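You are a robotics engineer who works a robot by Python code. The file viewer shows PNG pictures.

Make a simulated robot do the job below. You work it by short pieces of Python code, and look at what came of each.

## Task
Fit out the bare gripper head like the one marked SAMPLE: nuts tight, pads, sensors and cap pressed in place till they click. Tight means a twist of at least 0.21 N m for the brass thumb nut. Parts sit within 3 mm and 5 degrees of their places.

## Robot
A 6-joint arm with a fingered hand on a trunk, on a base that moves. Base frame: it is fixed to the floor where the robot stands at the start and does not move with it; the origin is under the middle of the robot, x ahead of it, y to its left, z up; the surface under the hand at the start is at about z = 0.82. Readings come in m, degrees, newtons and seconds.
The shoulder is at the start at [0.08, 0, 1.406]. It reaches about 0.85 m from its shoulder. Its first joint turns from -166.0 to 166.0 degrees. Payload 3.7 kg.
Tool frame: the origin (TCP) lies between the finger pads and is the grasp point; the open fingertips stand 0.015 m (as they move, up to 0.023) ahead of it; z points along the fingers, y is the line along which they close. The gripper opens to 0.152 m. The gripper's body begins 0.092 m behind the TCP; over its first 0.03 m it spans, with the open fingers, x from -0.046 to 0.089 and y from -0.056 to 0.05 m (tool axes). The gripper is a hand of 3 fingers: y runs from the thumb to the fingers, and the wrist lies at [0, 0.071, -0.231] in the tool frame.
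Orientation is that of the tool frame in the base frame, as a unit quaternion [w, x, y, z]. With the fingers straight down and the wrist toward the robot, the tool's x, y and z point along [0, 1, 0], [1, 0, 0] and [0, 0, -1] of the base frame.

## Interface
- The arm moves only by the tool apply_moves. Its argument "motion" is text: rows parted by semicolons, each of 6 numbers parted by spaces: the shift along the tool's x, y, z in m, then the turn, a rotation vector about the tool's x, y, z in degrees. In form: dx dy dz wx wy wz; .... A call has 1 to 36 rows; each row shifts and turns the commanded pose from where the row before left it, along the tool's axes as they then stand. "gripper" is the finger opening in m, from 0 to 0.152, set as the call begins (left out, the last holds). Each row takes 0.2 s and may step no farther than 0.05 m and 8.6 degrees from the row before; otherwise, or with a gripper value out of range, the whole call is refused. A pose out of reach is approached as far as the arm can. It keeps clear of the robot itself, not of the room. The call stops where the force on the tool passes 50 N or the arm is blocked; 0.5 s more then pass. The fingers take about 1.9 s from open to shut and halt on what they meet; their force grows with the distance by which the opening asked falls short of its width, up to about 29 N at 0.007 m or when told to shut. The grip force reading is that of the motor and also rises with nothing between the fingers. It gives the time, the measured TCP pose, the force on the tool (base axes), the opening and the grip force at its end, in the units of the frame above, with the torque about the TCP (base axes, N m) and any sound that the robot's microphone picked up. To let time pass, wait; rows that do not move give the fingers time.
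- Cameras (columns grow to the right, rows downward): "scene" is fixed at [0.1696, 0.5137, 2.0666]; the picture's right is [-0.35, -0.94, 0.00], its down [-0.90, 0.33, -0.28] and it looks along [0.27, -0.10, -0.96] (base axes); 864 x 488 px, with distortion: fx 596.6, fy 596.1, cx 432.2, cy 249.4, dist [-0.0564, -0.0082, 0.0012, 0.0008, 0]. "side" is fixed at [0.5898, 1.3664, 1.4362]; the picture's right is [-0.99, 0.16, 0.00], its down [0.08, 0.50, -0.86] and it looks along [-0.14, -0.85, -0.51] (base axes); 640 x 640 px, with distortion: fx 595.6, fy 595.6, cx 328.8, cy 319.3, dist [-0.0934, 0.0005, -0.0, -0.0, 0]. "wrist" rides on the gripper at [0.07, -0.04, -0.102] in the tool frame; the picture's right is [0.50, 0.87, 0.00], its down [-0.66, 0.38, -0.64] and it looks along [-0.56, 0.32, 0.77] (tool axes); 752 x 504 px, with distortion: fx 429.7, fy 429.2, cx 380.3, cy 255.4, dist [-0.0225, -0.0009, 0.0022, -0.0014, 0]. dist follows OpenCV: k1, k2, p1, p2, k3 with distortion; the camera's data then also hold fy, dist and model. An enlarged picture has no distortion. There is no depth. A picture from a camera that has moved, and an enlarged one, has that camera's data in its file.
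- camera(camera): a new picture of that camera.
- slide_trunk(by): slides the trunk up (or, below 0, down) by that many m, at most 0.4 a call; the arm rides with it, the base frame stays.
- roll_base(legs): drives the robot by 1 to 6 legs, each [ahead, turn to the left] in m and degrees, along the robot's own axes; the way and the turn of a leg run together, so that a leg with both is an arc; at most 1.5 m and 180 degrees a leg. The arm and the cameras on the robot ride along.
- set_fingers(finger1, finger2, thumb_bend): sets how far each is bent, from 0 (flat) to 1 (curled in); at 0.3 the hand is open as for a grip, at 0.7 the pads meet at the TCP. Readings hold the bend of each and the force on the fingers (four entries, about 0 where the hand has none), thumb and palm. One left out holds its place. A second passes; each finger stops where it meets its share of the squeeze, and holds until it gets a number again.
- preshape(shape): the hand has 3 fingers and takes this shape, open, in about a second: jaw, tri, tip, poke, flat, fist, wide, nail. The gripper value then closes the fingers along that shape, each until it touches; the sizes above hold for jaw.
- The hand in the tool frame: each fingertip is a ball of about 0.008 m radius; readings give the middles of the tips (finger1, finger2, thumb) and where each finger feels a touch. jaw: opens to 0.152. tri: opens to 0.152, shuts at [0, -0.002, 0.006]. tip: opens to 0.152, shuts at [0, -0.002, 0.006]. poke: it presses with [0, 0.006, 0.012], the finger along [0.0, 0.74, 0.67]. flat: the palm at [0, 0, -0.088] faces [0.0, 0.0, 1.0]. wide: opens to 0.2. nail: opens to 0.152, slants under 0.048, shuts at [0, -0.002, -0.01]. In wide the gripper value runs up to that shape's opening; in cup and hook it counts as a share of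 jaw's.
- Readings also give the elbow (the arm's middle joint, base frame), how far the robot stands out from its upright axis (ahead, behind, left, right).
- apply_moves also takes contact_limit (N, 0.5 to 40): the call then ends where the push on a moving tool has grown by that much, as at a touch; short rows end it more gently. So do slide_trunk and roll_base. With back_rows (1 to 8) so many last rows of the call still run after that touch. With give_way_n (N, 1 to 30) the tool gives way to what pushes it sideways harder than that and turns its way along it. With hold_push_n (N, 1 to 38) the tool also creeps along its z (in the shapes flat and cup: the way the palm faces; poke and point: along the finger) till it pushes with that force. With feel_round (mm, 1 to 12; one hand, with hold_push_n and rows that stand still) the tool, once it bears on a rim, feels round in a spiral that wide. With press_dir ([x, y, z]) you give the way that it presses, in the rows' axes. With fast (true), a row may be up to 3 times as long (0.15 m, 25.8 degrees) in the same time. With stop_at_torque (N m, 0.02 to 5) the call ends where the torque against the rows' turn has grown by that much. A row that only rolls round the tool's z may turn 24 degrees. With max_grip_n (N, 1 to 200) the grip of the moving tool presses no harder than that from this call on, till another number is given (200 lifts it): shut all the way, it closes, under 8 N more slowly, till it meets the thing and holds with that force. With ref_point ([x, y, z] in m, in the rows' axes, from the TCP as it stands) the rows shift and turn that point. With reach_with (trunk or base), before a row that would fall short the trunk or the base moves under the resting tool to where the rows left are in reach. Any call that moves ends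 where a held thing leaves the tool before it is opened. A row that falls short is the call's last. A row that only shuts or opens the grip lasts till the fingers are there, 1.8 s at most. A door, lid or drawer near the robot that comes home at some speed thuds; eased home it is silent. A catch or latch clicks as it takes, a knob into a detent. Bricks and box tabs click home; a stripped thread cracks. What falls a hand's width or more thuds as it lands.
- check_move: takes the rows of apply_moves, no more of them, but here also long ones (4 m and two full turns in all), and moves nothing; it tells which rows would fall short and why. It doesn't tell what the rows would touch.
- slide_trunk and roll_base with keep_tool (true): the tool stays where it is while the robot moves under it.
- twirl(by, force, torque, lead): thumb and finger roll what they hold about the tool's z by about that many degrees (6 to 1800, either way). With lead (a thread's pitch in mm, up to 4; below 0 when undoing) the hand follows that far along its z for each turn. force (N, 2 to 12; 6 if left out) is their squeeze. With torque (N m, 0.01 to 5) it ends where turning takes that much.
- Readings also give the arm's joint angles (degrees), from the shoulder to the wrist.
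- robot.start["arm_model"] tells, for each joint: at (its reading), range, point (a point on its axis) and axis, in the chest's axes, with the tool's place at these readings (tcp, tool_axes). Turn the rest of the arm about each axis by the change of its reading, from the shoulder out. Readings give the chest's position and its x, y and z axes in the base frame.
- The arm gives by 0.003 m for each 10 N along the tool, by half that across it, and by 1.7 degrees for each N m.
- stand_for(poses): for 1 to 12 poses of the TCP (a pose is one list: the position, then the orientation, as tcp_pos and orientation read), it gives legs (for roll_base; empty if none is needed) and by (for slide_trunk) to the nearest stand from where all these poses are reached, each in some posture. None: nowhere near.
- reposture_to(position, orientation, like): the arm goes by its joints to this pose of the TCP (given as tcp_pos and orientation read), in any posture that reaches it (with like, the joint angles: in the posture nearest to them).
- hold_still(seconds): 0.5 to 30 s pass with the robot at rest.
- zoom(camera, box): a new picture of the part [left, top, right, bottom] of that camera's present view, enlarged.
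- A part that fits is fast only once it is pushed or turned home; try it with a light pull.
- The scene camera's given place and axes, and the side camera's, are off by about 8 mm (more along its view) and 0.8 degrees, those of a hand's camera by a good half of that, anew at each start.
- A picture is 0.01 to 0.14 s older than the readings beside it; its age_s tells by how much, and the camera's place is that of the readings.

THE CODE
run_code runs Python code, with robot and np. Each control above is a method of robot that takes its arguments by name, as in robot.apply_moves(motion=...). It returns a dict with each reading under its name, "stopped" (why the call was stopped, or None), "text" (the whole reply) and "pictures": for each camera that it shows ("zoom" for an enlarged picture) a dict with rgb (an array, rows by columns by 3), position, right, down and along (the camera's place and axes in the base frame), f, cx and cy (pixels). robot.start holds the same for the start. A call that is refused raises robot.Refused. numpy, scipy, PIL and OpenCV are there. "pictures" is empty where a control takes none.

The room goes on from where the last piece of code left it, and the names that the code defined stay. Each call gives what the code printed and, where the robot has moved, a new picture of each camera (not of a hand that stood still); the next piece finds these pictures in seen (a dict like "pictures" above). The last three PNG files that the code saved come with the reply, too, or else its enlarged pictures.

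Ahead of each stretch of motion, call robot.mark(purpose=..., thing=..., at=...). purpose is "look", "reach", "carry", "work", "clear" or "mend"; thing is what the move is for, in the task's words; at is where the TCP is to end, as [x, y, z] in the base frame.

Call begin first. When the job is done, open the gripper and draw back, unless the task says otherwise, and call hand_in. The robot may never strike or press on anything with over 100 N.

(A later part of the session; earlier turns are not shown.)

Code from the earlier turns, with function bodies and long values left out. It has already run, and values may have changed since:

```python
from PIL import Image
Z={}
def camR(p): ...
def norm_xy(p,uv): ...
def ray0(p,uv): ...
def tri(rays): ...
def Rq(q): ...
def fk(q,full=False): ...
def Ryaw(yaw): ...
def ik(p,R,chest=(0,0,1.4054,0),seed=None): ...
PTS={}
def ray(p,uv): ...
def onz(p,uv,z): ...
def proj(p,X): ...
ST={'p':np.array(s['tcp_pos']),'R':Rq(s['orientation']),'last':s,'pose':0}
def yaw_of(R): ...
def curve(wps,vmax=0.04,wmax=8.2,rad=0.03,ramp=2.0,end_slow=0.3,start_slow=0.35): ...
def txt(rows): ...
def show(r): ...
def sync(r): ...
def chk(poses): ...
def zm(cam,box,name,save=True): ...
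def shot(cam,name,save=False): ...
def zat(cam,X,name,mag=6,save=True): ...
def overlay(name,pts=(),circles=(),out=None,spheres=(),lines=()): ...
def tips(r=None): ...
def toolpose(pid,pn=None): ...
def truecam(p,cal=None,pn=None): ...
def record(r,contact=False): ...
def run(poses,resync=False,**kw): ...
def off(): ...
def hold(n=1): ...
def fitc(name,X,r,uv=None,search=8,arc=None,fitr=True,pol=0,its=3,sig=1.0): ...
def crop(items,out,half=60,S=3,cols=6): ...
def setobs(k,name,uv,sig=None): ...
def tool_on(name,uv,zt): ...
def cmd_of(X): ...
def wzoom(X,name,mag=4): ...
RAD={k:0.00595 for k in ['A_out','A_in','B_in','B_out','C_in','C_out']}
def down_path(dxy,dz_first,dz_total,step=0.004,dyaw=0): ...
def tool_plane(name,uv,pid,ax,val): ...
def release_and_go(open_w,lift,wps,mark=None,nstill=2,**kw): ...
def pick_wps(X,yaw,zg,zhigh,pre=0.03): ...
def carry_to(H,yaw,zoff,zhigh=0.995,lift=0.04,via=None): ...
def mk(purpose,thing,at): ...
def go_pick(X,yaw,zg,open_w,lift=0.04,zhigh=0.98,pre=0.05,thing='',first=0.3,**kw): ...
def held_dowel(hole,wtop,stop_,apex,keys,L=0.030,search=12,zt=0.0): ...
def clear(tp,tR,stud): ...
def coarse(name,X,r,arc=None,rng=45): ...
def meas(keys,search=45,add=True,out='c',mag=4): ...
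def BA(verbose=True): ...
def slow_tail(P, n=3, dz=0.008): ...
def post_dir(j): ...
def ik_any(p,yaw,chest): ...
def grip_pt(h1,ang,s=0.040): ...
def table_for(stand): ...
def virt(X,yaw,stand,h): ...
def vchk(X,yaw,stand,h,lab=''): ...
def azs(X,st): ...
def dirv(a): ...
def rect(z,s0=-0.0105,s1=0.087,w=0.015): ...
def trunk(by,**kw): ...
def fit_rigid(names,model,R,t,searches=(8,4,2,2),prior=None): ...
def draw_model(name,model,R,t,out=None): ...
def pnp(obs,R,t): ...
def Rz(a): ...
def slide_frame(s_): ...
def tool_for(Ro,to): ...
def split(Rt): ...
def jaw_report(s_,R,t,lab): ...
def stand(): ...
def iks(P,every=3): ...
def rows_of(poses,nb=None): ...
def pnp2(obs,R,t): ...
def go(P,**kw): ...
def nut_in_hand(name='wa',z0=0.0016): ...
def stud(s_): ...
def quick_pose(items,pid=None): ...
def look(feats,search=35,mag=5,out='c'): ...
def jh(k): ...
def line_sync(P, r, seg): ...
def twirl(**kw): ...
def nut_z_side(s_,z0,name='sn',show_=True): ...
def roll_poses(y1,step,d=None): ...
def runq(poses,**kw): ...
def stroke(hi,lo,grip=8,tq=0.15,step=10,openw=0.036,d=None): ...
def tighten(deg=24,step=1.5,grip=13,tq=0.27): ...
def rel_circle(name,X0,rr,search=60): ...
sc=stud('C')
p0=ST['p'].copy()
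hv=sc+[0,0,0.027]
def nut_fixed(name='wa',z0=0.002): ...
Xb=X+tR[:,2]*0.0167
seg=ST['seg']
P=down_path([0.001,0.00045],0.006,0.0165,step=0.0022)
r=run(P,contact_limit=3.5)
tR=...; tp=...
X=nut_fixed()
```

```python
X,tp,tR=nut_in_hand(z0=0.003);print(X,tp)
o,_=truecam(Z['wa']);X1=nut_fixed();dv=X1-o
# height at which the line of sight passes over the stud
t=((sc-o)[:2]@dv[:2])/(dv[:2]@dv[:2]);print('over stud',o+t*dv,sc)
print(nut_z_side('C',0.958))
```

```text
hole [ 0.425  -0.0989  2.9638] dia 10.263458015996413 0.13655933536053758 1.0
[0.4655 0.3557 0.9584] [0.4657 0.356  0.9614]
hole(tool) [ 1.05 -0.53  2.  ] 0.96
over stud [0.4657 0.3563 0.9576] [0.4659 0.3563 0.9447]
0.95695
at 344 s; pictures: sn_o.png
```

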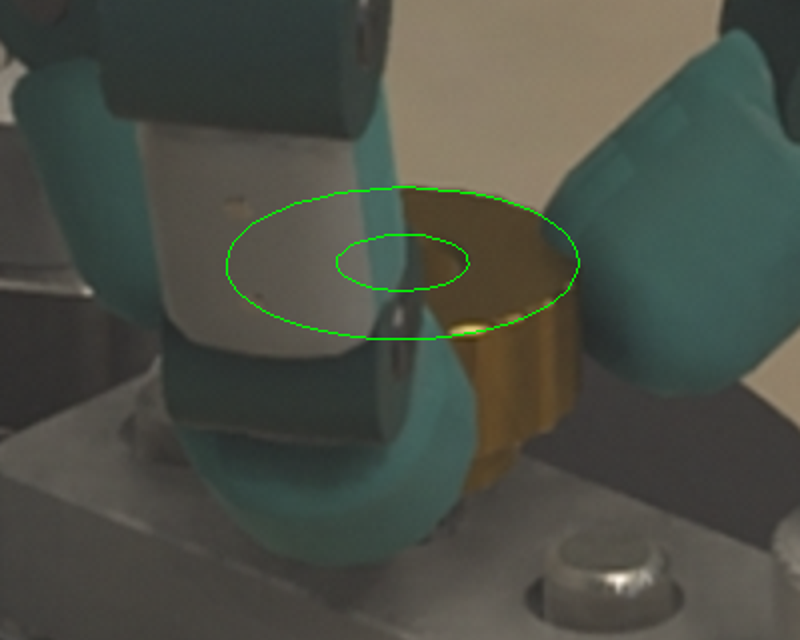

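```python
mk('work','brass thumb nut 2',np.r_[sc[:2],0.957])
P=roll_poses(86,8,d=[0,0,0])
dz=[-0.0015,-0.0028]+[-0.0032]*(len(P)-2)
P=[(p+[0.0001,0.0002,z],y) for (p,y),z in zip(P,dz)]
chk(P)
r=runq(P,stop_at_torque=0.15,max_grip_n=10)
print(nut_z_side('C',0.957))
for hi in (170,166,162): chk(roll_poses(hi,12))
iks(roll_poses(166,12))
```

```text
7 rows; every row is in reach
fingertips at the last pose, as now bent (base frame): [[0.451, 0.368, 0.954], [0.485, 0.366, 0.953], [0.466, 0.338, 0.954]]
t=345.5 d=[-1.2 -1.8  0.8] yaw=86.3 F=[-2.3, -2.2, 2.7] Tz=0.03 w=0.0247 ff=[9.6, 9.4, 8.8]  
0.9573999999999999
8 rows; every row is in reach
fingertips at the last pose, as now bent (base frame): [[0.455, 0.342, 0.953], [0.46, 0.375, 0.953], [0.486, 0.353, 0.953]]
8 rows; every row is in reach
fingertips at the last pose, as now bent (base frame): [[0.454, 0.343, 0.953], [0.462, 0.376, 0.953], [0.486, 0.352, 0.953]]
8 rows; every row is in reach
fingertips at the last pose, as now bent (base frame): [[0.453, 0.344, 0.953], [0.463, 0.376, 0.953], [0.485, 0.351, 0.953]]
[0.467  0.357  0.9587] 92.2 [   6.3    9.     0.    98.1  -42.2 -109.7  -93.3] 0.0
[0.467  0.357  0.9587] 126.0 [   7.1    2.3    0.   106.6  -35.9  -90.  -120.2] 0.0
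[0.467  0.357  0.9587] 159.8 [  12.7   -2.6    0.   112.1  -17.4  -73.4 -153.9] 0.0
[0.467  0.357  0.9587] 166.0 [  14.1   -3.1    0.   112.6  -12.7  -71.5 -161.2] 0.0
at 346 s; pictures: scene, wrist, side, sn_o.png
```

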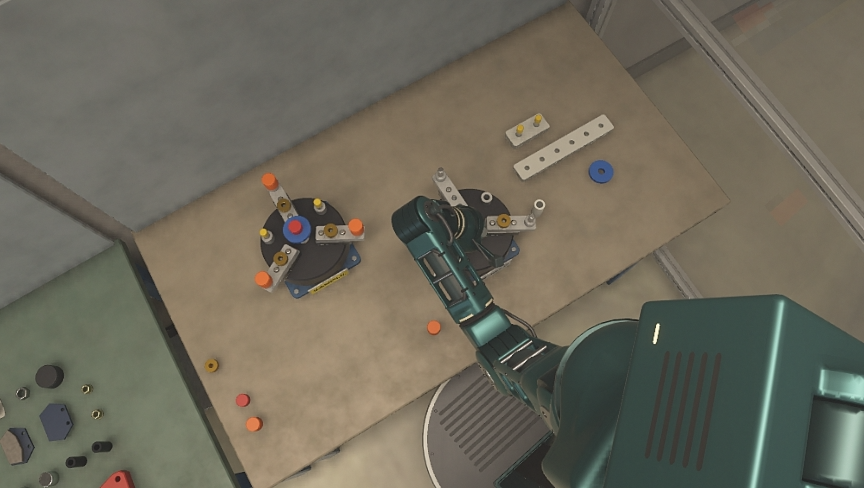

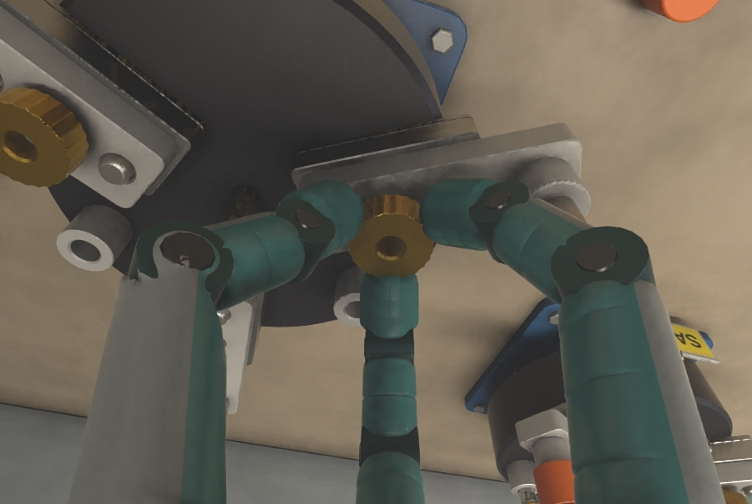

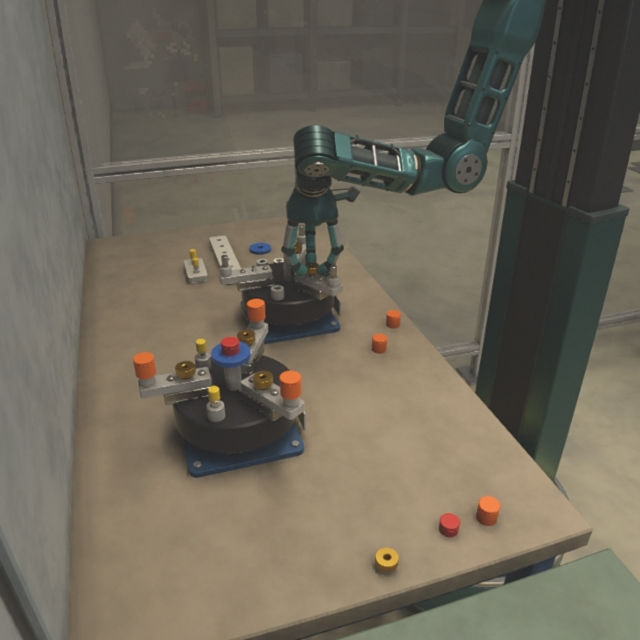

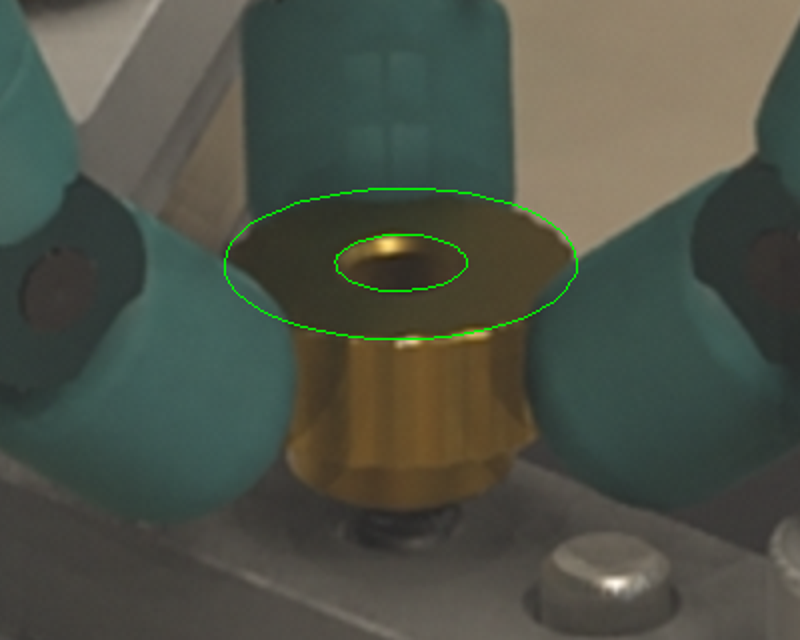

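```python
d=np.array([0.4661,0.3563,0.9566])-ST['p']
r=stroke(165,86,step=9,d=d)
for i in range(3):
    if r['stopped']: break
    r=stroke(165,86,step=9)
print(nut_z_side('C',0.956))
```

```text
t=349.4 d=[ 1.4 -0.3  0.6] yaw=165.2 F=[1.7, 0.6, -0.3] Tz=0.01 w=0.0358 ff=[0.0, 0.1, 0.1]  
t=352.6 d=[ 0.3 -0.8 -0.1] yaw=86.0 F=[0.1, -0.5, -0.2] Tz=0.05 w=0.0235 ff=[7.6, 7.9, 6.7]  
t=355.8 d=[ 0.6 -1.3  1.1] yaw=165.3 F=[0.7, -0.1, 0.3] Tz=-0.03 w=0.0349 ff=[0.0, 0.0, 0.1]  
t=359.4 d=[ 0.7 -0.4 -0.4] yaw=85.9 F=[-0.6, -1.9, 0.5] Tz=0.04 w=0.0245 ff=[7.3, 6.7, 5.5]  
t=362.6 d=[ 1.2 -0.2 -0.7] yaw=165.4 F=[0.2, 0.0, 0.5] Tz=-0.05 w=0.0367 ff=[0.0, 0.1, 0.0]  
t=365.8 d=[ 1.3  0.1 -1.2] yaw=86.1 F=[2.0, -0.8, -0.5] Tz=0.05 w=0.0249 ff=[3.7, 5.4, 5.2]  
t=368.9 d=[ 0.4  0.4 -0.6] yaw=165.2 F=[-0.2, 0.1, -0.4] Tz=-0.02 w=0.0347 ff=[0.0, 0.0, 0.0]  
t=372.2 d=[ 0.7 -0.2  0.1] yaw=86.2 F=[-1.1, -2.7, -0.1] Tz=0.05 w=0.0215 ff=[8.6, 6.6, 8.5]  
0.9562999999999999
at 372 s; pictures: scene, wrist, side, sn_o.png
```

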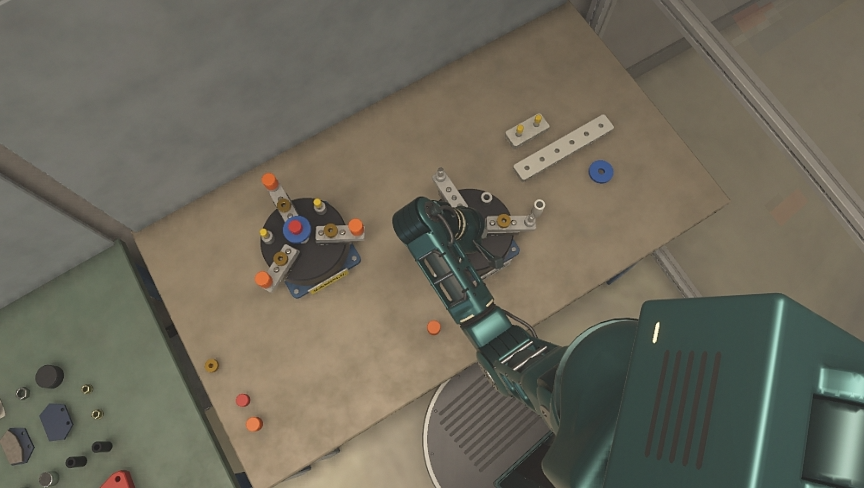

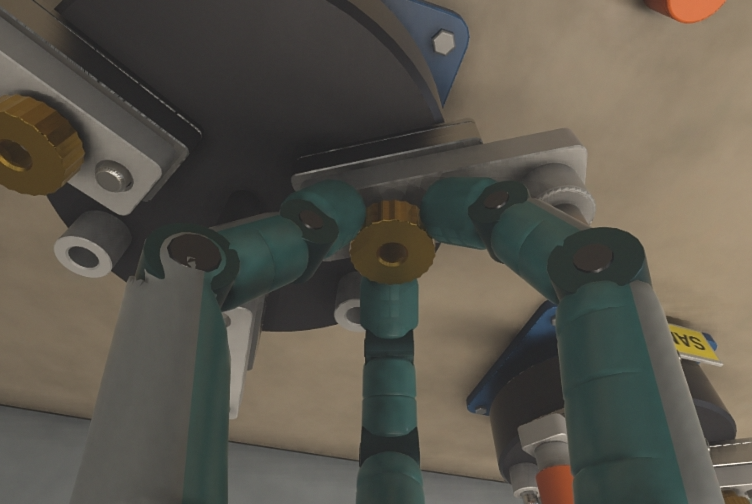

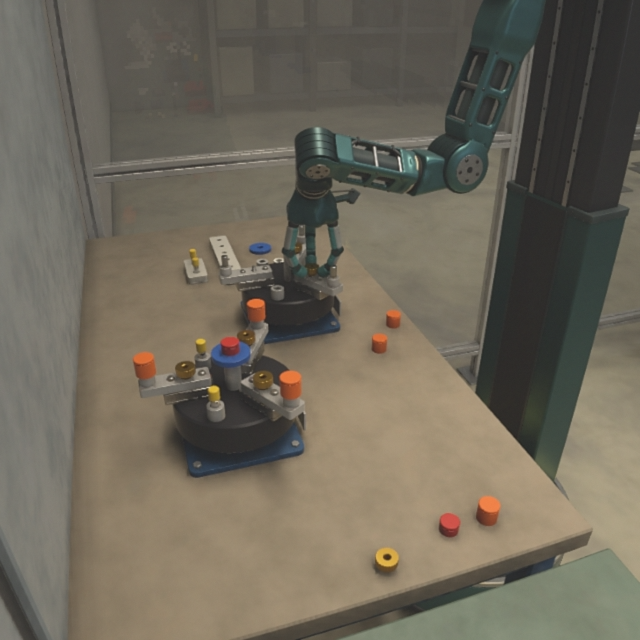

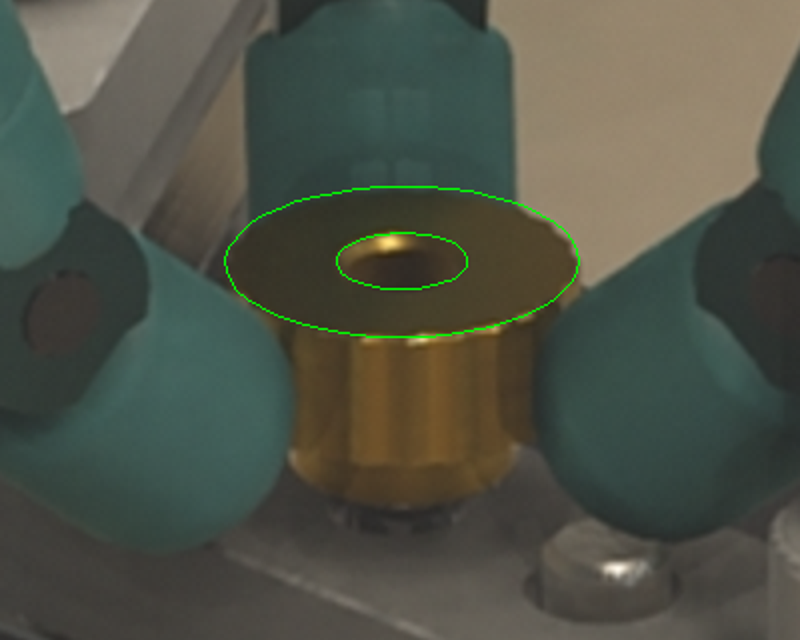

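```python
d=np.array([-0.0002,-0.0002,-0.0002])
for i in range(12):
    r=stroke(165,86,step=9,d=d if i==0 else None)
    if r['stopped']: break
print(nut_z_side('C',0.953))
```

```text
t=375.3 d=[-0.6 -1.4  1.2] yaw=165.3 F=[0.7, -0.3, -0.3] Tz=-0.01 w=0.0344 ff=[0.0, 0.0, 0.0]  
t=378.8 d=[ 0.4  0.6 -0.4] yaw=86.2 F=[-1.4, -0.6, -0.3] Tz=0.03 w=0.023 ff=[7.8, 7.4, 7.8]  
t=381.9 d=[2.8 0.3 0.9] yaw=165.3 F=[0.3, 0.6, 0.0] Tz=0.02 w=0.0343 ff=[0.0, 0.0, 0.0]  
t=385.4 d=[ 1.2 -0.6  0.3] yaw=86.2 F=[-0.7, -1.2, -0.7] Tz=-0.01 w=0.0233 ff=[6.2, 4.8, 5.3]  
t=388.4 d=[0.6 0.3 0.1] yaw=165.6 F=[0.2, 0.4, -0.9] Tz=0.0 w=0.0344 ff=[0.0, 0.0, 0.1]  
t=392.4 d=[-0.1 -0.2  0.2] yaw=86.3 F=[-0.5, 0.3, -2.8] Tz=0.02 w=0.0231 ff=[7.2, 6.8, 6.4]  
t=395.9 d=[0.4 0.  0.5] yaw=165.5 F=[-0.5, 0.2, -0.5] Tz=0.03 w=0.0349 ff=[0.1, 0.0, 0.1]  
t=399.4 d=[-0.4 -0.3  0.3] yaw=86.3 F=[-0.2, -0.7, 0.6] Tz=0.1 w=0.0223 ff=[10.4, 6.2, 4.7]  
t=402.4 d=[ 0.9 -1.1  1. ] yaw=165.3 F=[-0.6, -0.5, -1.0] Tz=0.03 w=0.0364 ff=[0.0, 0.0, 0.0]  
t=405.7 d=[-0.1 -2.1 -0.4] yaw=86.3 F=[-1.9, -3.1, -0.7] Tz=-0.02 w=0.0234 ff=[7.2, 6.0, 8.1]  
t=408.8 d=[0.4 0.6 0.9] yaw=165.6 F=[-0.2, -0.1, 0.1] Tz=-0.02 w=0.0362 ff=[0.0, 0.1, 0.0]  
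t=412.6 d=[0.4 0.4 0.8] yaw=86.6 F=[-0.4, 0.4, -1.9] Tz=0.01 w=0.0246 ff=[6.7, 5.7, 6.1]  
t=416.4 d=[-0.3 -1.  -0.2] yaw=165.4 F=[0.1, 0.1, -0.3] Tz=-0.02 w=0.0351 ff=[0.1, 0.1, 0.0]  
t=420.2 d=[-0.3 -0.6 -0.5] yaw=86.7 F=[-3.5, -1.7, 0.1] Tz=0.01 w=0.0241 ff=[7.8, 5.7, 6.9]  
t=424.1 d=[-0.  -0.6 -0.1] yaw=165.6 F=[0.0, 0.6, -0.5] Tz=0.0 w=0.0367 ff=[0.0, 0.1, 0.1]  
t=427.8 d=[-0.1  0.4  0.9] yaw=86.3 F=[-0.5, -0.2, 0.0] Tz=0.02 w=0.0246 ff=[6.5, 6.3, 7.0]  
t=431.6 d=[ 0.6  1.3 -0.9] yaw=165.6 F=[-0.2, -0.5, -0.3] Tz=-0.01 w=0.0345 ff=[0.1, 0.0, 0.0]  
t=434.8 d=[-0.   0.   0.3] yaw=86.3 F=[-1.4, -2.8, 0.3] Tz=0.04 w=0.0222 ff=[7.5, 6.3, 8.4]  
t=437.8 d=[ 0.6 -0.2  0.4] yaw=165.6 F=[-0.4, -0.3, 0.5] Tz=0.01 w=0.0365 ff=[0.0, 0.1, 0.1]  
t=441.4 d=[-0.4  1.   0.3] yaw=86.6 F=[-0.8, -0.2, -0.7] Tz=0.06 w=0.0243 ff=[7.4, 7.7, 6.4]  
t=444.6 d=[1.4 0.3 1.8] yaw=165.8 F=[-0.8, 0.5, -0.2] Tz=-0.02 w=0.0356 ff=[0.1, 0.0, 0.0]  
t=447.9 d=[1.1 0.  1.3] yaw=86.6 F=[0.3, 0.2, -0.2] Tz=0.0 w=0.0241 ff=[7.8, 8.2, 6.5]  
t=451.1 d=[1.  0.8 2.2] yaw=165.8 F=[0.3, 0.2, -0.8] Tz=-0.02 w=0.0378 ff=[0.0, 0.0, 0.0]  
t=454.9 d=[ 0.1  0.1 -0.1] yaw=86.6 F=[-0.9, 1.1, -0.4] Tz=0.0 w=0.0236 ff=[5.9, 5.6, 5.0]  
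0.953
at 455 s; pictures: scene, wrist, side, sn_o.png
```

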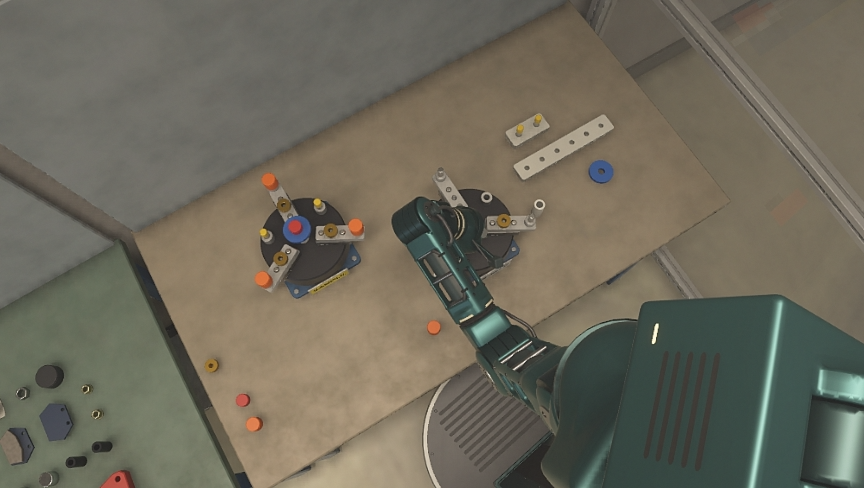

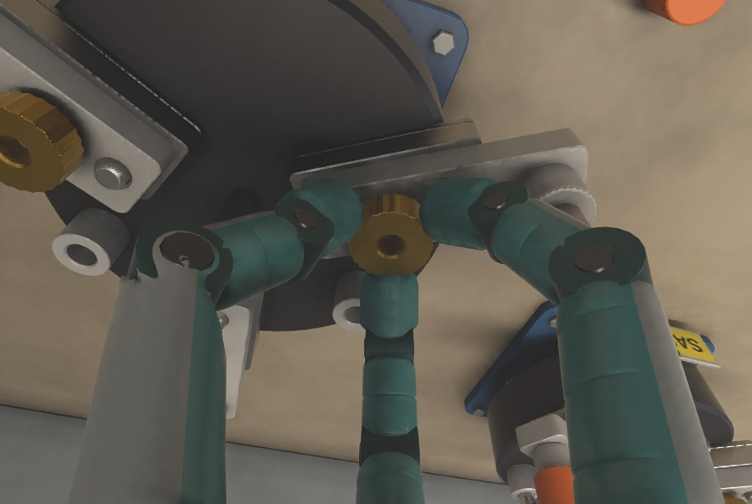

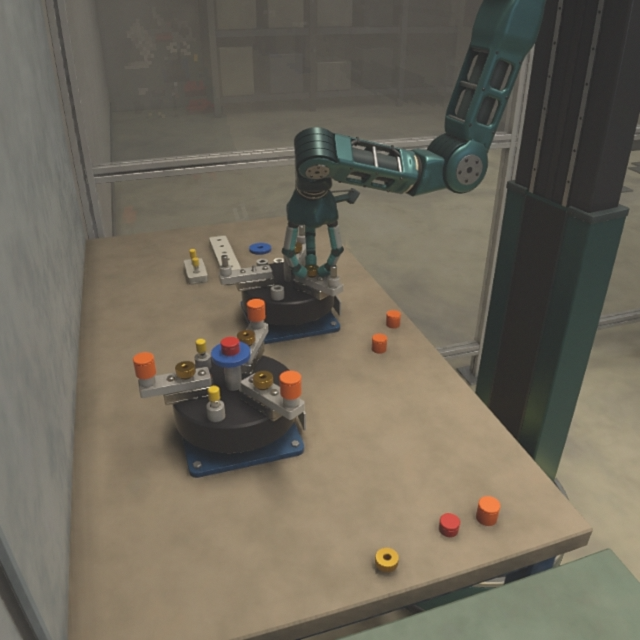

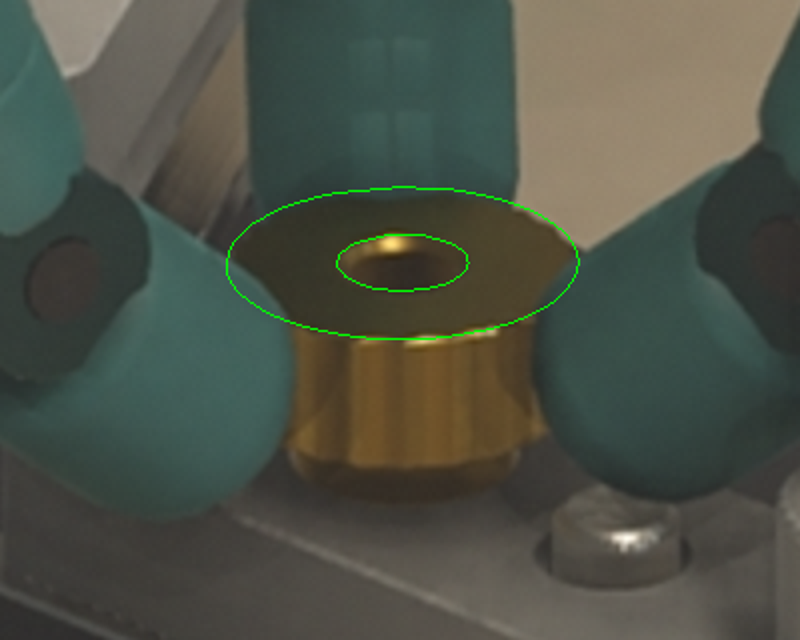

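```python
for i in range(4):
    r=stroke(165,86,step=7,grip=14,tq=0.15,d=np.array([0,0,-0.0003]) if i==0 else None)
    if r['stopped'] or r['torque'][2]>0.12: break
p=zm('wrist',[330,190,456,290],'fl0')
```

```text
t=457.9 d=[0.7 0.6 1.8] yaw=165.6 F=[-0.7, -0.3, 0.3] Tz=0.01 w=0.0352 ff=[0.0, 0.0, 0.0]  
t=461.9 d=[-0.9 -0.3 -0.8] yaw=86.9 F=[-2.3, -1.1, 0.1] Tz=0.05 w=0.0245 ff=[13.5, 12.0, 12.1]  
t=464.9 d=[ 0.7 -0.5  0.9] yaw=166.0 F=[-0.3, 0.7, 0.1] Tz=0.01 w=0.0368 ff=[0.0, 0.0, 0.0]  
t=469.1 d=[ 0.5 -0.9  0.4] yaw=86.9 F=[-1.5, -2.2, -0.5] Tz=0.03 w=0.025 ff=[8.1, 7.4, 8.1]  
t=472.8 d=[ 0.5 -0.7  1.2] yaw=165.6 F=[-0.5, 0.6, 0.2] Tz=0.0 w=0.0349 ff=[0.0, 0.0, 0.0]  
t=476.9 d=[-0.4  0.2 -1.7] yaw=100.9 F=[-1.3, 0.5, -0.4] Tz=0.09 w=0.024 ff=[13.4, 12.1, 12.6] stopped in row 13: the torque grew by the amount asked; the commanded pose is now the measured one
at 477 s; pictures: scene, wrist, side, fl0.png
```

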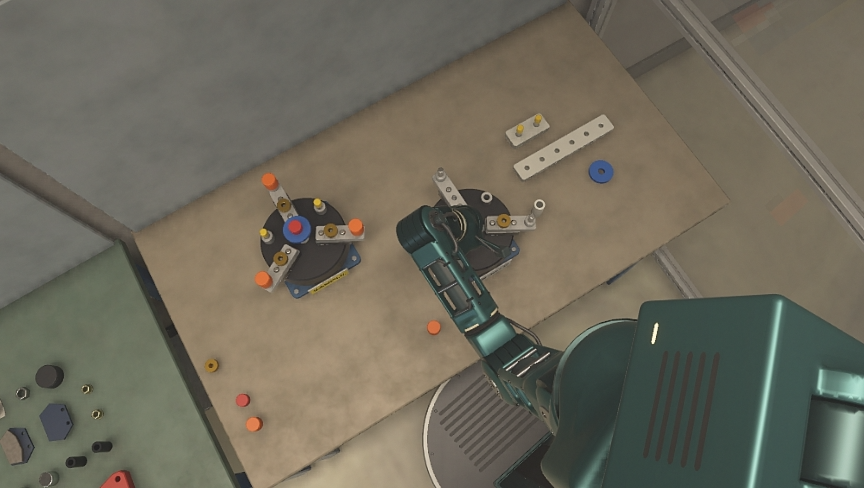

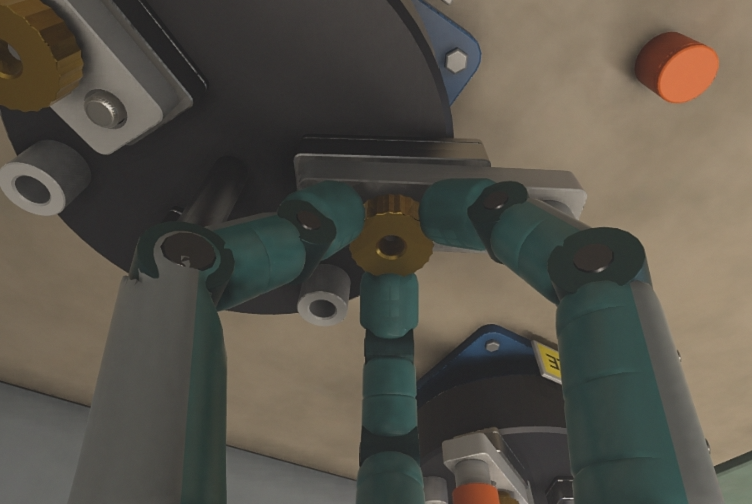

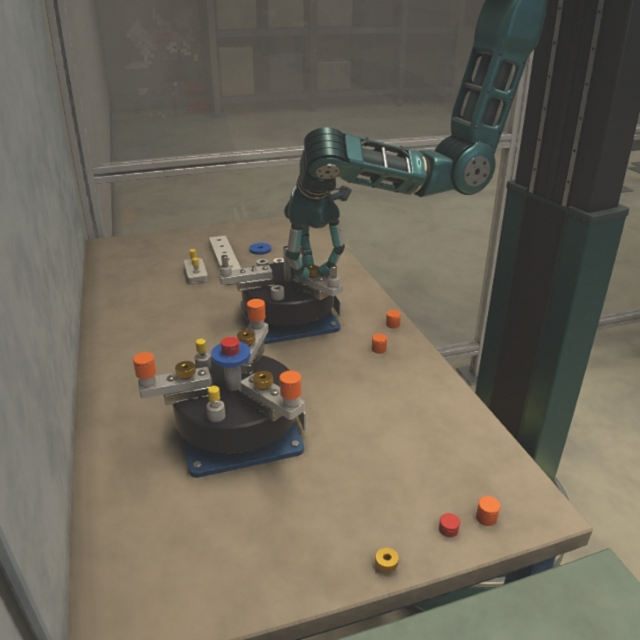

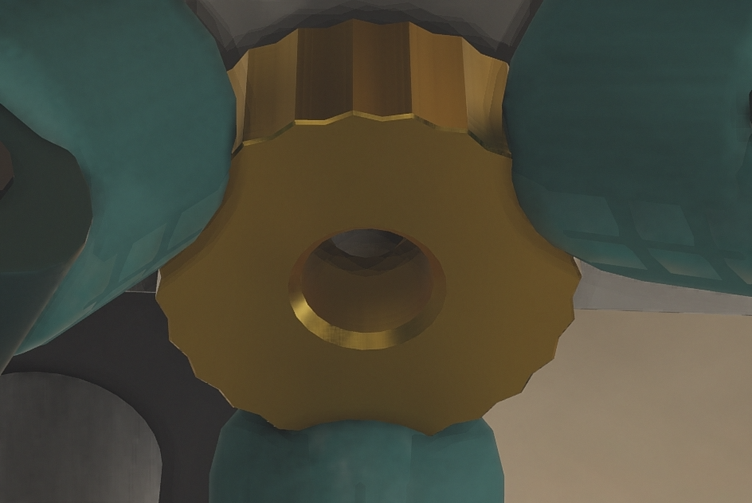

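```python
r=tighten(deg=10,step=1.25,grip=24,tq=0.27)
p=zm('wrist',[330,190,456,290],'fl1')
print([robot.hold_still(seconds=0.5)['torque'][2] for i in range(2)])
```

```text
t=480.1 d=[-0.8  0.4 -2. ] yaw=91.0 F=[0.4, 0.0, -0.5] Tz=0.22 w=0.0236 ff=[20.7, 23.8, 22.4]  
[0.2, 0.27]
at 481 s; pictures: scene, wrist, side, fl1.png
```

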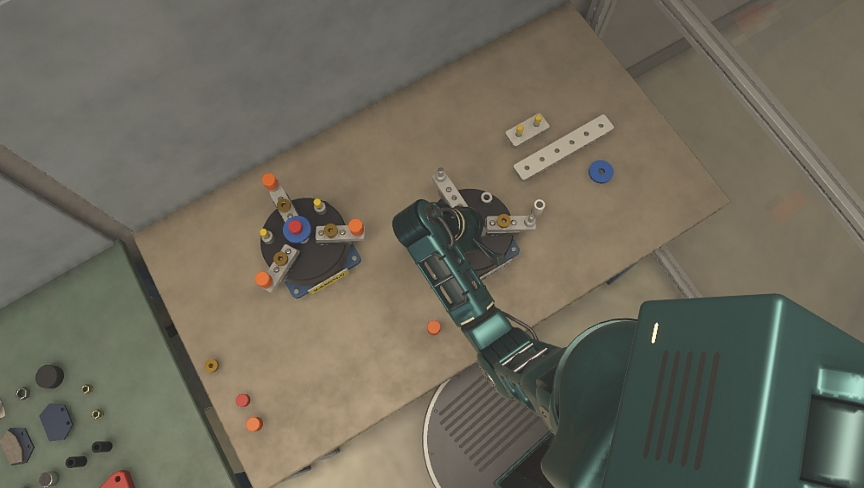

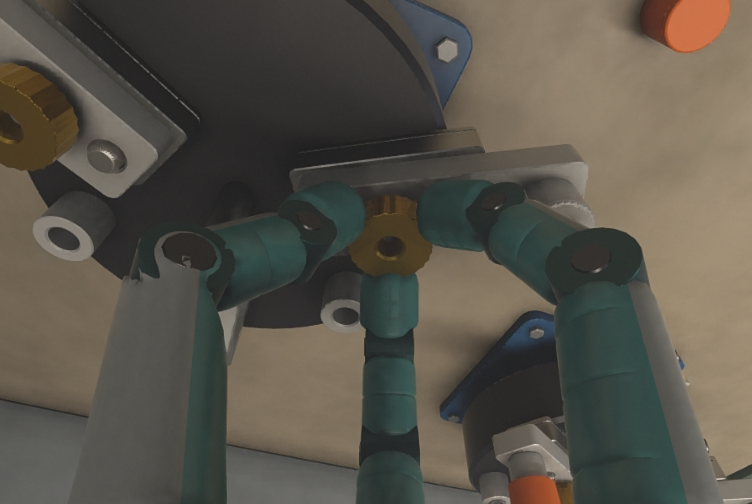

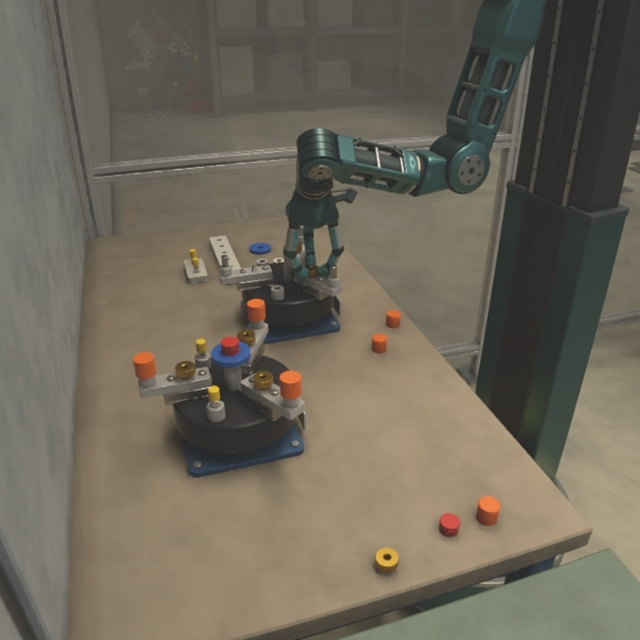

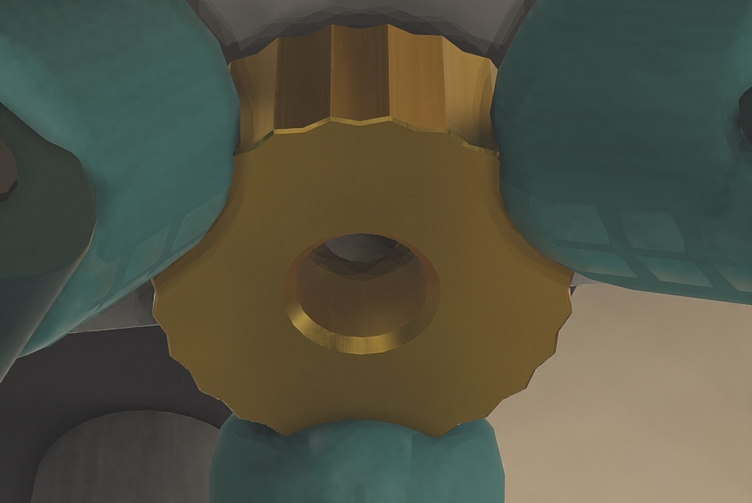

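```python
y0=ST['yaw']
P=[(ST['p'].copy(),y0-1.2*(i+1)) for i in range(5)];P+=[P[-1]]*2
r=runq(P,gripper=0.0,max_grip_n=26,stop_at_torque=0.17)
p=zm('wrist',[330,190,456,290],'fl2')
print([robot.hold_still(seconds=0.5)['torque'][2] for i in range(2)]);print(r['touch'])
print(nut_z_side('C',0.9525,show_=False))
```

```text
t=482.6 d=[-0.3 -0.5  0.4] yaw=85.2 F=[-3.1, 0.6, -0.6] Tz=0.28 w=0.0236 ff=[22.3, 25.8, 24.5]  
[0.27, 0.27]
[[0.011, 0.0069, 0.0061], [-0.0134, 0.0073, 0.0058], [-0.0015, -0.0148, 0.0059]]
0.95225
at 484 s; pictures: scene, wrist, side, fl2.png
```

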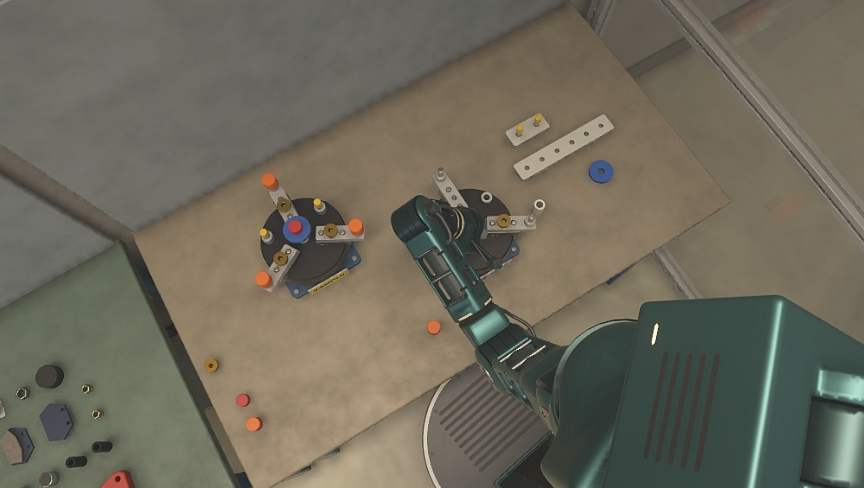

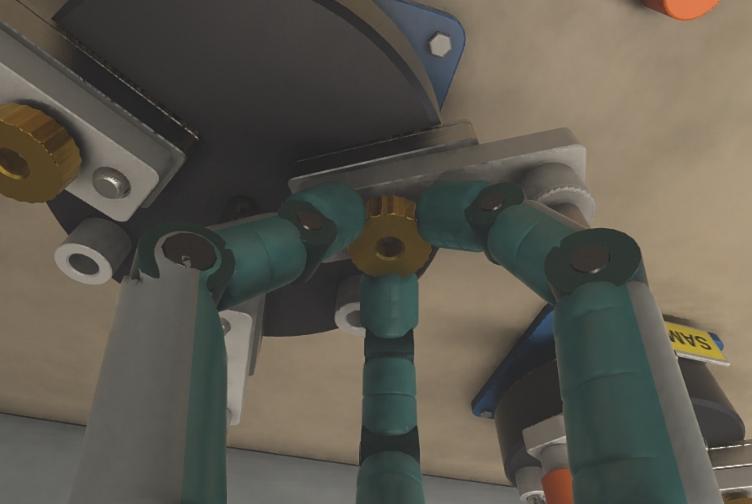

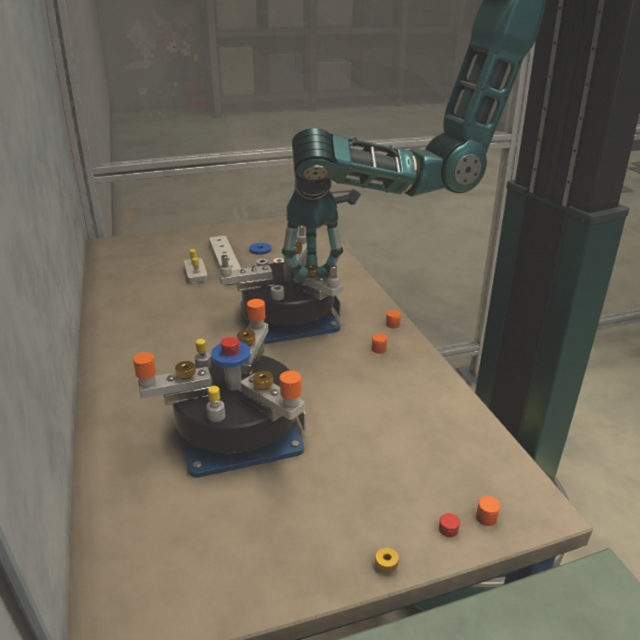

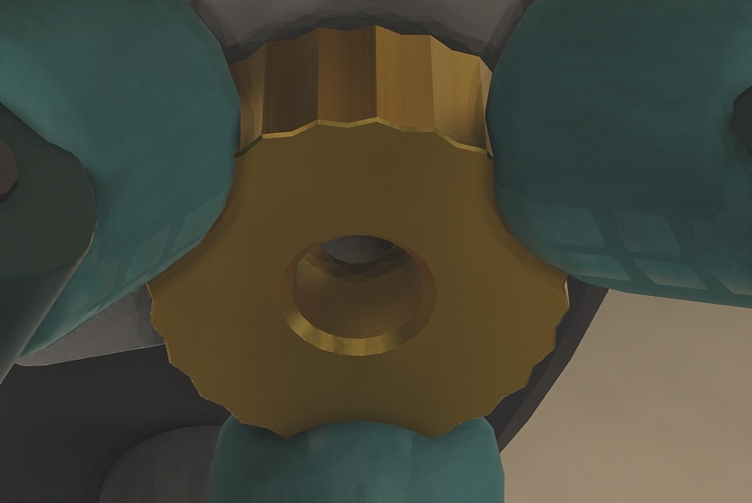

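```python
for k in PTS:
    if k.startswith('sm_') or k in('nut3','pad1','pad2','pad3','cap','disc','spacer','sen1','sen2','S1','S2','post'): print(k,PTS[k])
c=stand();print(c)
sh=np.array([c[0]+0.08*np.cos(np.radians(c[3])),c[1]+0.08*np.sin(np.radians(c[3]))])
def reach_tab(name,p,hs=(1.478,1.44,1.40,1.36,1.32,1.28,1.24,1.20),rels=range(70,171,10)):
    az=np.degrees(np.arctan2(p[1]-sh[1],p[0]-sh[0]));print(name,'az',round(az,1),'dist',round(np.linalg.norm(p[:2]-sh),3))
    for h in hs:
        ok=[]
        for rel in rels:
            q,e,_=ik_any(p,az+rel,(c[0],c[1],h,c[3]))
            if e<0.3: ok.append((int(round(az+rel)),int(q[3])))
        print('  ',h,ok)
reach_tab('nut3',np.r_[PTS['nut3'][:2],0.838])
reach_tab('studA',np.r_[stud('A')[:2],0.956])
```

```text
S1 [0.5542 0.2503 0.9229]
S2 [0.533  0.3731 0.9229]
post [0.5082 0.3057 0.9748]
spacer [0.5137 0.1378 0.8707]
disc [ 0.5489 -0.0419  0.8286]
sen1 [0.7092 0.0515 0.8703]
sen2 [0.7006 0.1009 0.8703]
nut3 [0.4474 0.9156 0.8363]
pad1 [0.3045 0.3655 0.8451]
pad2 [0.3519 0.4498 0.845 ]
pad3 [0.3003 0.8641 0.8451]
cap [0.3555 0.8735 0.8347]
sm_cap [0.6176 0.638  0.9802]
sm_padA [0.7358 0.6592 0.9773]
sm_padB [0.5762 0.5265 0.9773]
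sm_padC [0.5408 0.7313 0.9773]
sm_nutA [0.6828 0.6505 0.9522]
sm_nutB [0.5947 0.5777 0.9522]
sm_nutC [0.5755 0.6897 0.9522]
sm_sen1 [0.6633 0.5839 0.9505]
sm_sen2 [0.6422 0.7064 0.9503]
sm_dAo [0.7048 0.6537 0.9383]
sm_dAi [0.6607 0.6461 0.9382]
sm_dCo [0.5613 0.7068 0.9383]
(0.0483, 0.3262, 1.4782, np.float64(19.038307012421978))
nut3 az 60.1 dist 0.65
   1.478 []
   1.44 []
   1.4 []
   1.36 []
   1.32 []
   1.28 []
   1.24 [(230, 23)]
   1.2 [(210, 25), (220, 33), (230, 36)]
studA az -4.5 dist 0.451
   1.478 [(65, 58), (75, 63), (85, 67), (95, 72), (105, 75), (115, 79), (125, 82), (135, 85), (145, 87), (155, 88), (165, 89)]
   1.44 [(75, 71), (85, 75), (95, 79), (105, 83), (115, 86), (125, 89), (135, 92), (145, 94), (155, 95), (165, 96)]
   1.4 [(85, 82), (95, 85), (105, 89), (115, 92), (125, 95), (135, 97), (145, 100), (155, 101), (165, 102)]
   1.36 [(95, 90), (105, 94), (115, 97), (125, 100), (135, 102), (145, 104), (155, 106), (165, 107)]
   1.32 [(105, 98), (115, 101), (125, 104), (135, 106), (145, 108), (155, 110), (165, 111)]
   1.28 [(115, 104), (125, 107), (135, 109), (145, 111), (155, 113)]
   1.24 [(135, 111), (145, 113), (155, 115)]
   1.2 []
at 484 s; pictures: none, as the robot has not moved
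```

```python
n3=PTS['nut3'].copy()
for h in (1.20,1.18,1.16,1.14):
    for y in (210,215,220,225):
        q,e,rel=ik_any(np.r_[n3[:2],0.838],y,(c[0],c[1],h,c[3]));q2,e2,_=ik_any(np.r_[n3[:2],0.873],y,(c[0],c[1],h,c[3]))
        print(h,y,q.round(0),round(e,2),q2.round(0),round(e2,2))
drop=0.30
hv=n3+[0,0,0.036];top=hv+[0,0,drop];p0=ST['p'].copy()
P=hold(3)+curve([(np.r_[p0[:2],1.008],ST['yaw']+20,0.016),(np.r_[0.46,0.50,1.04],160,0.06),(np.r_[0.452,0.72,1.12],197,0.06),(top,220)],vmax=0.04)
print(len(P));chk(P);iks(P,2)
```

```text
1.2 210 [ -45.   66.    0.   25.  -24.  -59. -140.] 0.0 [ -45.   66.    0.   34.  -23.  -67. -144.] 0.0
1.2 215 [ -44.   64.    0.   30.  -21.  -60. -147.] 0.0 [ -44.   64.    0.   37.  -19.  -67. -150.] 0.0
1.2 220 [ -43.   63.    0.   33.  -17.  -59. -154.] 0.0 [ -43.   63.    0.   40.  -16.  -66. -156.] 0.0
1.2 225 [ -43.   62.    0.   35.  -13.  -59. -160.] 0.0 [ -43.   63.    0.   41.  -12.  -66. -162.] 0.0
1.18 210 [ -45.   66.    0.   31.  -23.  -64. -142.] 0.0 [ -45.   66.    0.   37.  -22.  -70. -145.] 0.0
1.18 215 [ -44.   64.    0.   35.  -20.  -64. -149.] 0.0 [ -44.   65.    0.   40.  -19.  -70. -151.] 0.0
1.18 220 [ -43.   63.    0.   37.  -16.  -63. -155.] 0.0 [ -43.   64.    0.   42.  -15.  -69. -157.] 0.0
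1.18 225 [ -43.   62.    0.   39.  -12.  -63. -161.] 0.0 [ -43.   64.    0.   44.  -12.  -69. -163.] 0.0
1.16 210 [ -45.   66.    0.   35.  -23.  -68. -144.] 0.0 [ -45.   67.    0.   39.  -22.  -73. -146.] 0.0
1.16 215 [ -44.   65.    0.   38.  -19.  -67. -150.] 0.0 [ -44.   66.    0.   42.  -18.  -73. -152.] 0.0
1.16 220 [ -43.   64.    0.   40.  -16.  -67. -156.] 0.0 [ -43.   65.    0.   44.  -15.  -72. -158.] 0.0
1.16 225 [ -43.   63.    0.   42.  -12.  -67. -162.] 0.0 [ -43.   65.    0.   45.  -11.  -72. -163.] 0.0
1.14 210 [ -45.   67.    0.   38.  -22.  -71. -145.] 0.0 [ -45.   69.    0.   41.  -22.  -76. -147.] 0.0
1.14 215 [ -44.   65.    0.   41.  -19.  -70. -151.] 0.0 [ -44.   68.    0.   43.  -18.  -75. -153.] 0.0
1.14 220 [ -43.   65.    0.   43.  -15.  -70. -157.] 0.0 [ -43.   67.    0.   45.  -15.  -75. -158.] 0.0
1.14 225 [ -43.   64.    0.   44.  -12.  -70. -163.] 0.0 [ -43.   66.    0.   46.  -11.  -74. -164.] 0.0
25
25 rows; every row is in reach
fingertips at the last pose, as now bent (base frame): [[0.452, 0.9, 1.16], [0.43, 0.924, 1.16], [0.463, 0.93, 1.161]]
[0.4659 0.3561 0.9561] 84.9 [   7.    10.2    0.    95.8  -41.9 -113.1  -87.5] 0.0
[0.4659 0.3561 0.9561] 84.9 [   7.    10.2    0.    95.8  -41.9 -113.1  -87.5] 0.0
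[0.4659 0.3561 0.9778] 93.3 [   6.6    9.2    0.   101.9  -43.1 -111.8  -97.3] 0.0
[0.4654 0.3684 1.0107] 109.6 [   4.5    8.     0.   110.9  -42.5 -108.8 -113. ] 0.0
[0.4636 0.411  1.0202] 125.9 [  -2.2    7.4    0.   114.1  -40.1 -105.1 -121.3] 0.0
[0.4619 0.4537 1.0297] 142.3 [  -8.1    7.6    0.   116.1  -36.4 -101.4 -129.7] 0.0
[0.46   0.5018 1.0418] 158.6 [ -13.9    9.3    0.   116.7  -31.9  -98.5 -138.3] 0.0
[0.4573 0.5754 1.0674] 172.7 [ -22.4   15.7    0.   113.6  -29.3  -99.1 -143.9] 0.0
[0.4545 0.6502 1.0946] 185.3 [ -29.2   23.8    0.   107.1  -26.3  -98.4 -148.6] 0.0
[0.452  0.7254 1.1205] 197.2 [ -34.5   32.9    0.    96.9  -22.5  -95.3 -152.8] 0.0
[0.4501 0.8021 1.1419] 206.7 [ -38.8   43.     0.    81.6  -19.4  -89.  -154.8] 0.0
[0.4483 0.879  1.1625] 215.7 [ -42.2   55.7    0.    59.1  -16.4  -78.2 -156.5] 0.0
[0.4474 0.9156 1.1723] 220.0 [ -43.5   64.3    0.    42.2  -15.2  -69.4 -156.9] 0.0
at 484 s; pictures: scene, wrist, side
```

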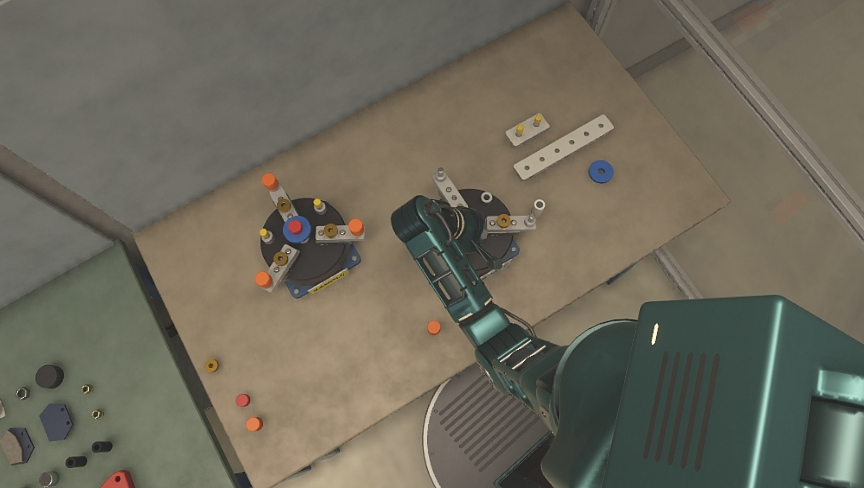

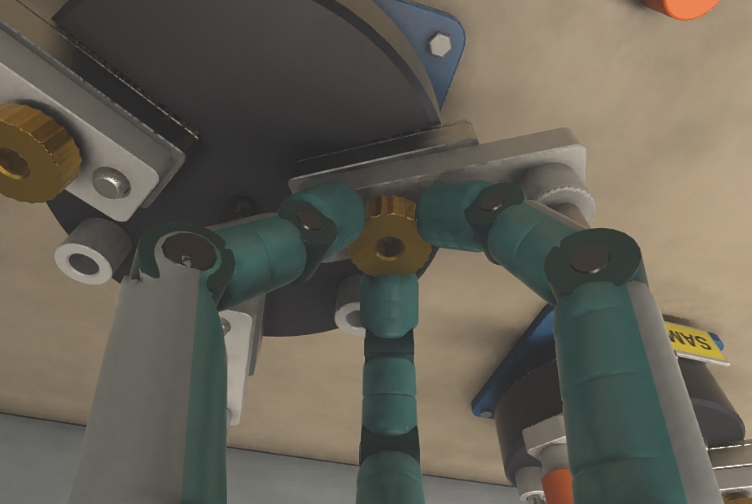

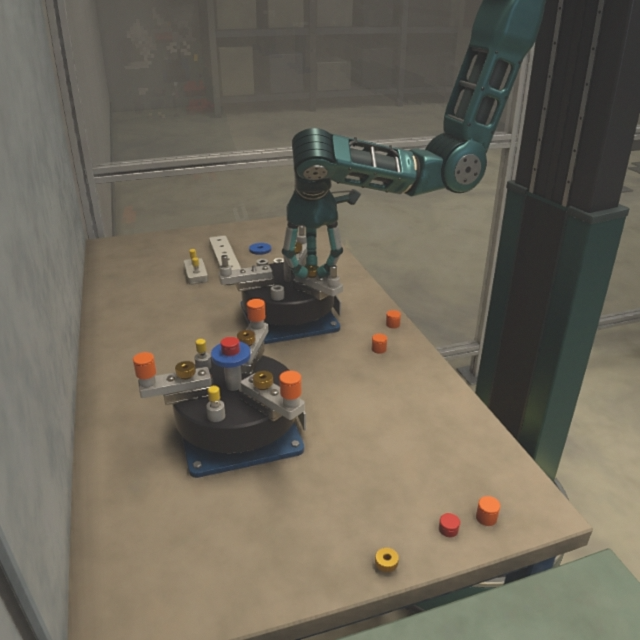

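```python
drop=0.285
top=hv+[0,0,drop]
P=hold(3)+curve([(np.r_[p0[:2],1.008],ST['yaw']+20,0.016),(np.r_[0.46,0.50,1.04],160,0.06),(np.r_[0.452,0.72,1.11],197,0.06),(top,220)],vmax=0.04)
mk('reach','brass thumb nut 3',hv)
r=go(P,gripper=0.036)
r=trunk(-drop)
nm=f"w{ST['pose']}_nut3";wzoom(n3,nm,4);Image.fromarray(Z[nm]['rgb']).save('z.png')
d,o=rel_circle(nm,n3,0.00513,search=90)
print(np.array(r['tcp_pos'])+d,n3)
```

```text
t=489.9 pos=[0.4482 0.9178 1.1514] d_cmd=[ 0.7973  2.2221 -5.8515] yaw=219.84 tilt=[ 0.38 -0.81] F=[0.7, -0.7, 0.1] T=[0.01, -0.01, 0.02] w=0.0365 gf=0.0 ff=[0.1, 0.0, 0.0, 0.1, 0.0, 0.1] q=[-43.9, 65.4, 0.0, 35.2, -17.0, -64.5, -154.9] h=1.4782 stop=None
   >> ["joints allow a turn about the tool's z of: [10.0, -10.0]"]
t=493.6 pos=[0.4494 0.9174 0.8673] d_cmd=[ 1.9973  1.8221 -4.6515] yaw=219.69 tilt=[ 0.48 -0.86] F=[-0.1, 0.2, 0.2] T=[-0.01, 0.02, 0.04] w=0.0365 gf=0.1 ff=[0.0, 0.0, 0.0, 0.0, 0.0, 0.0] q=[-43.9, 65.3, 0.0, 35.9, -16.9, -64.8, -154.9] h=1.1929 stop=None
w156_nut3 rel (size) [ -1.09  -1.74 -30.13] dia 10.68 rms 0.2 in 1.0
[0.4483 0.9157 0.8372] [0.4474 0.9156 0.8363]
at 494 s; pictures: scene, wrist, side, z.png
```

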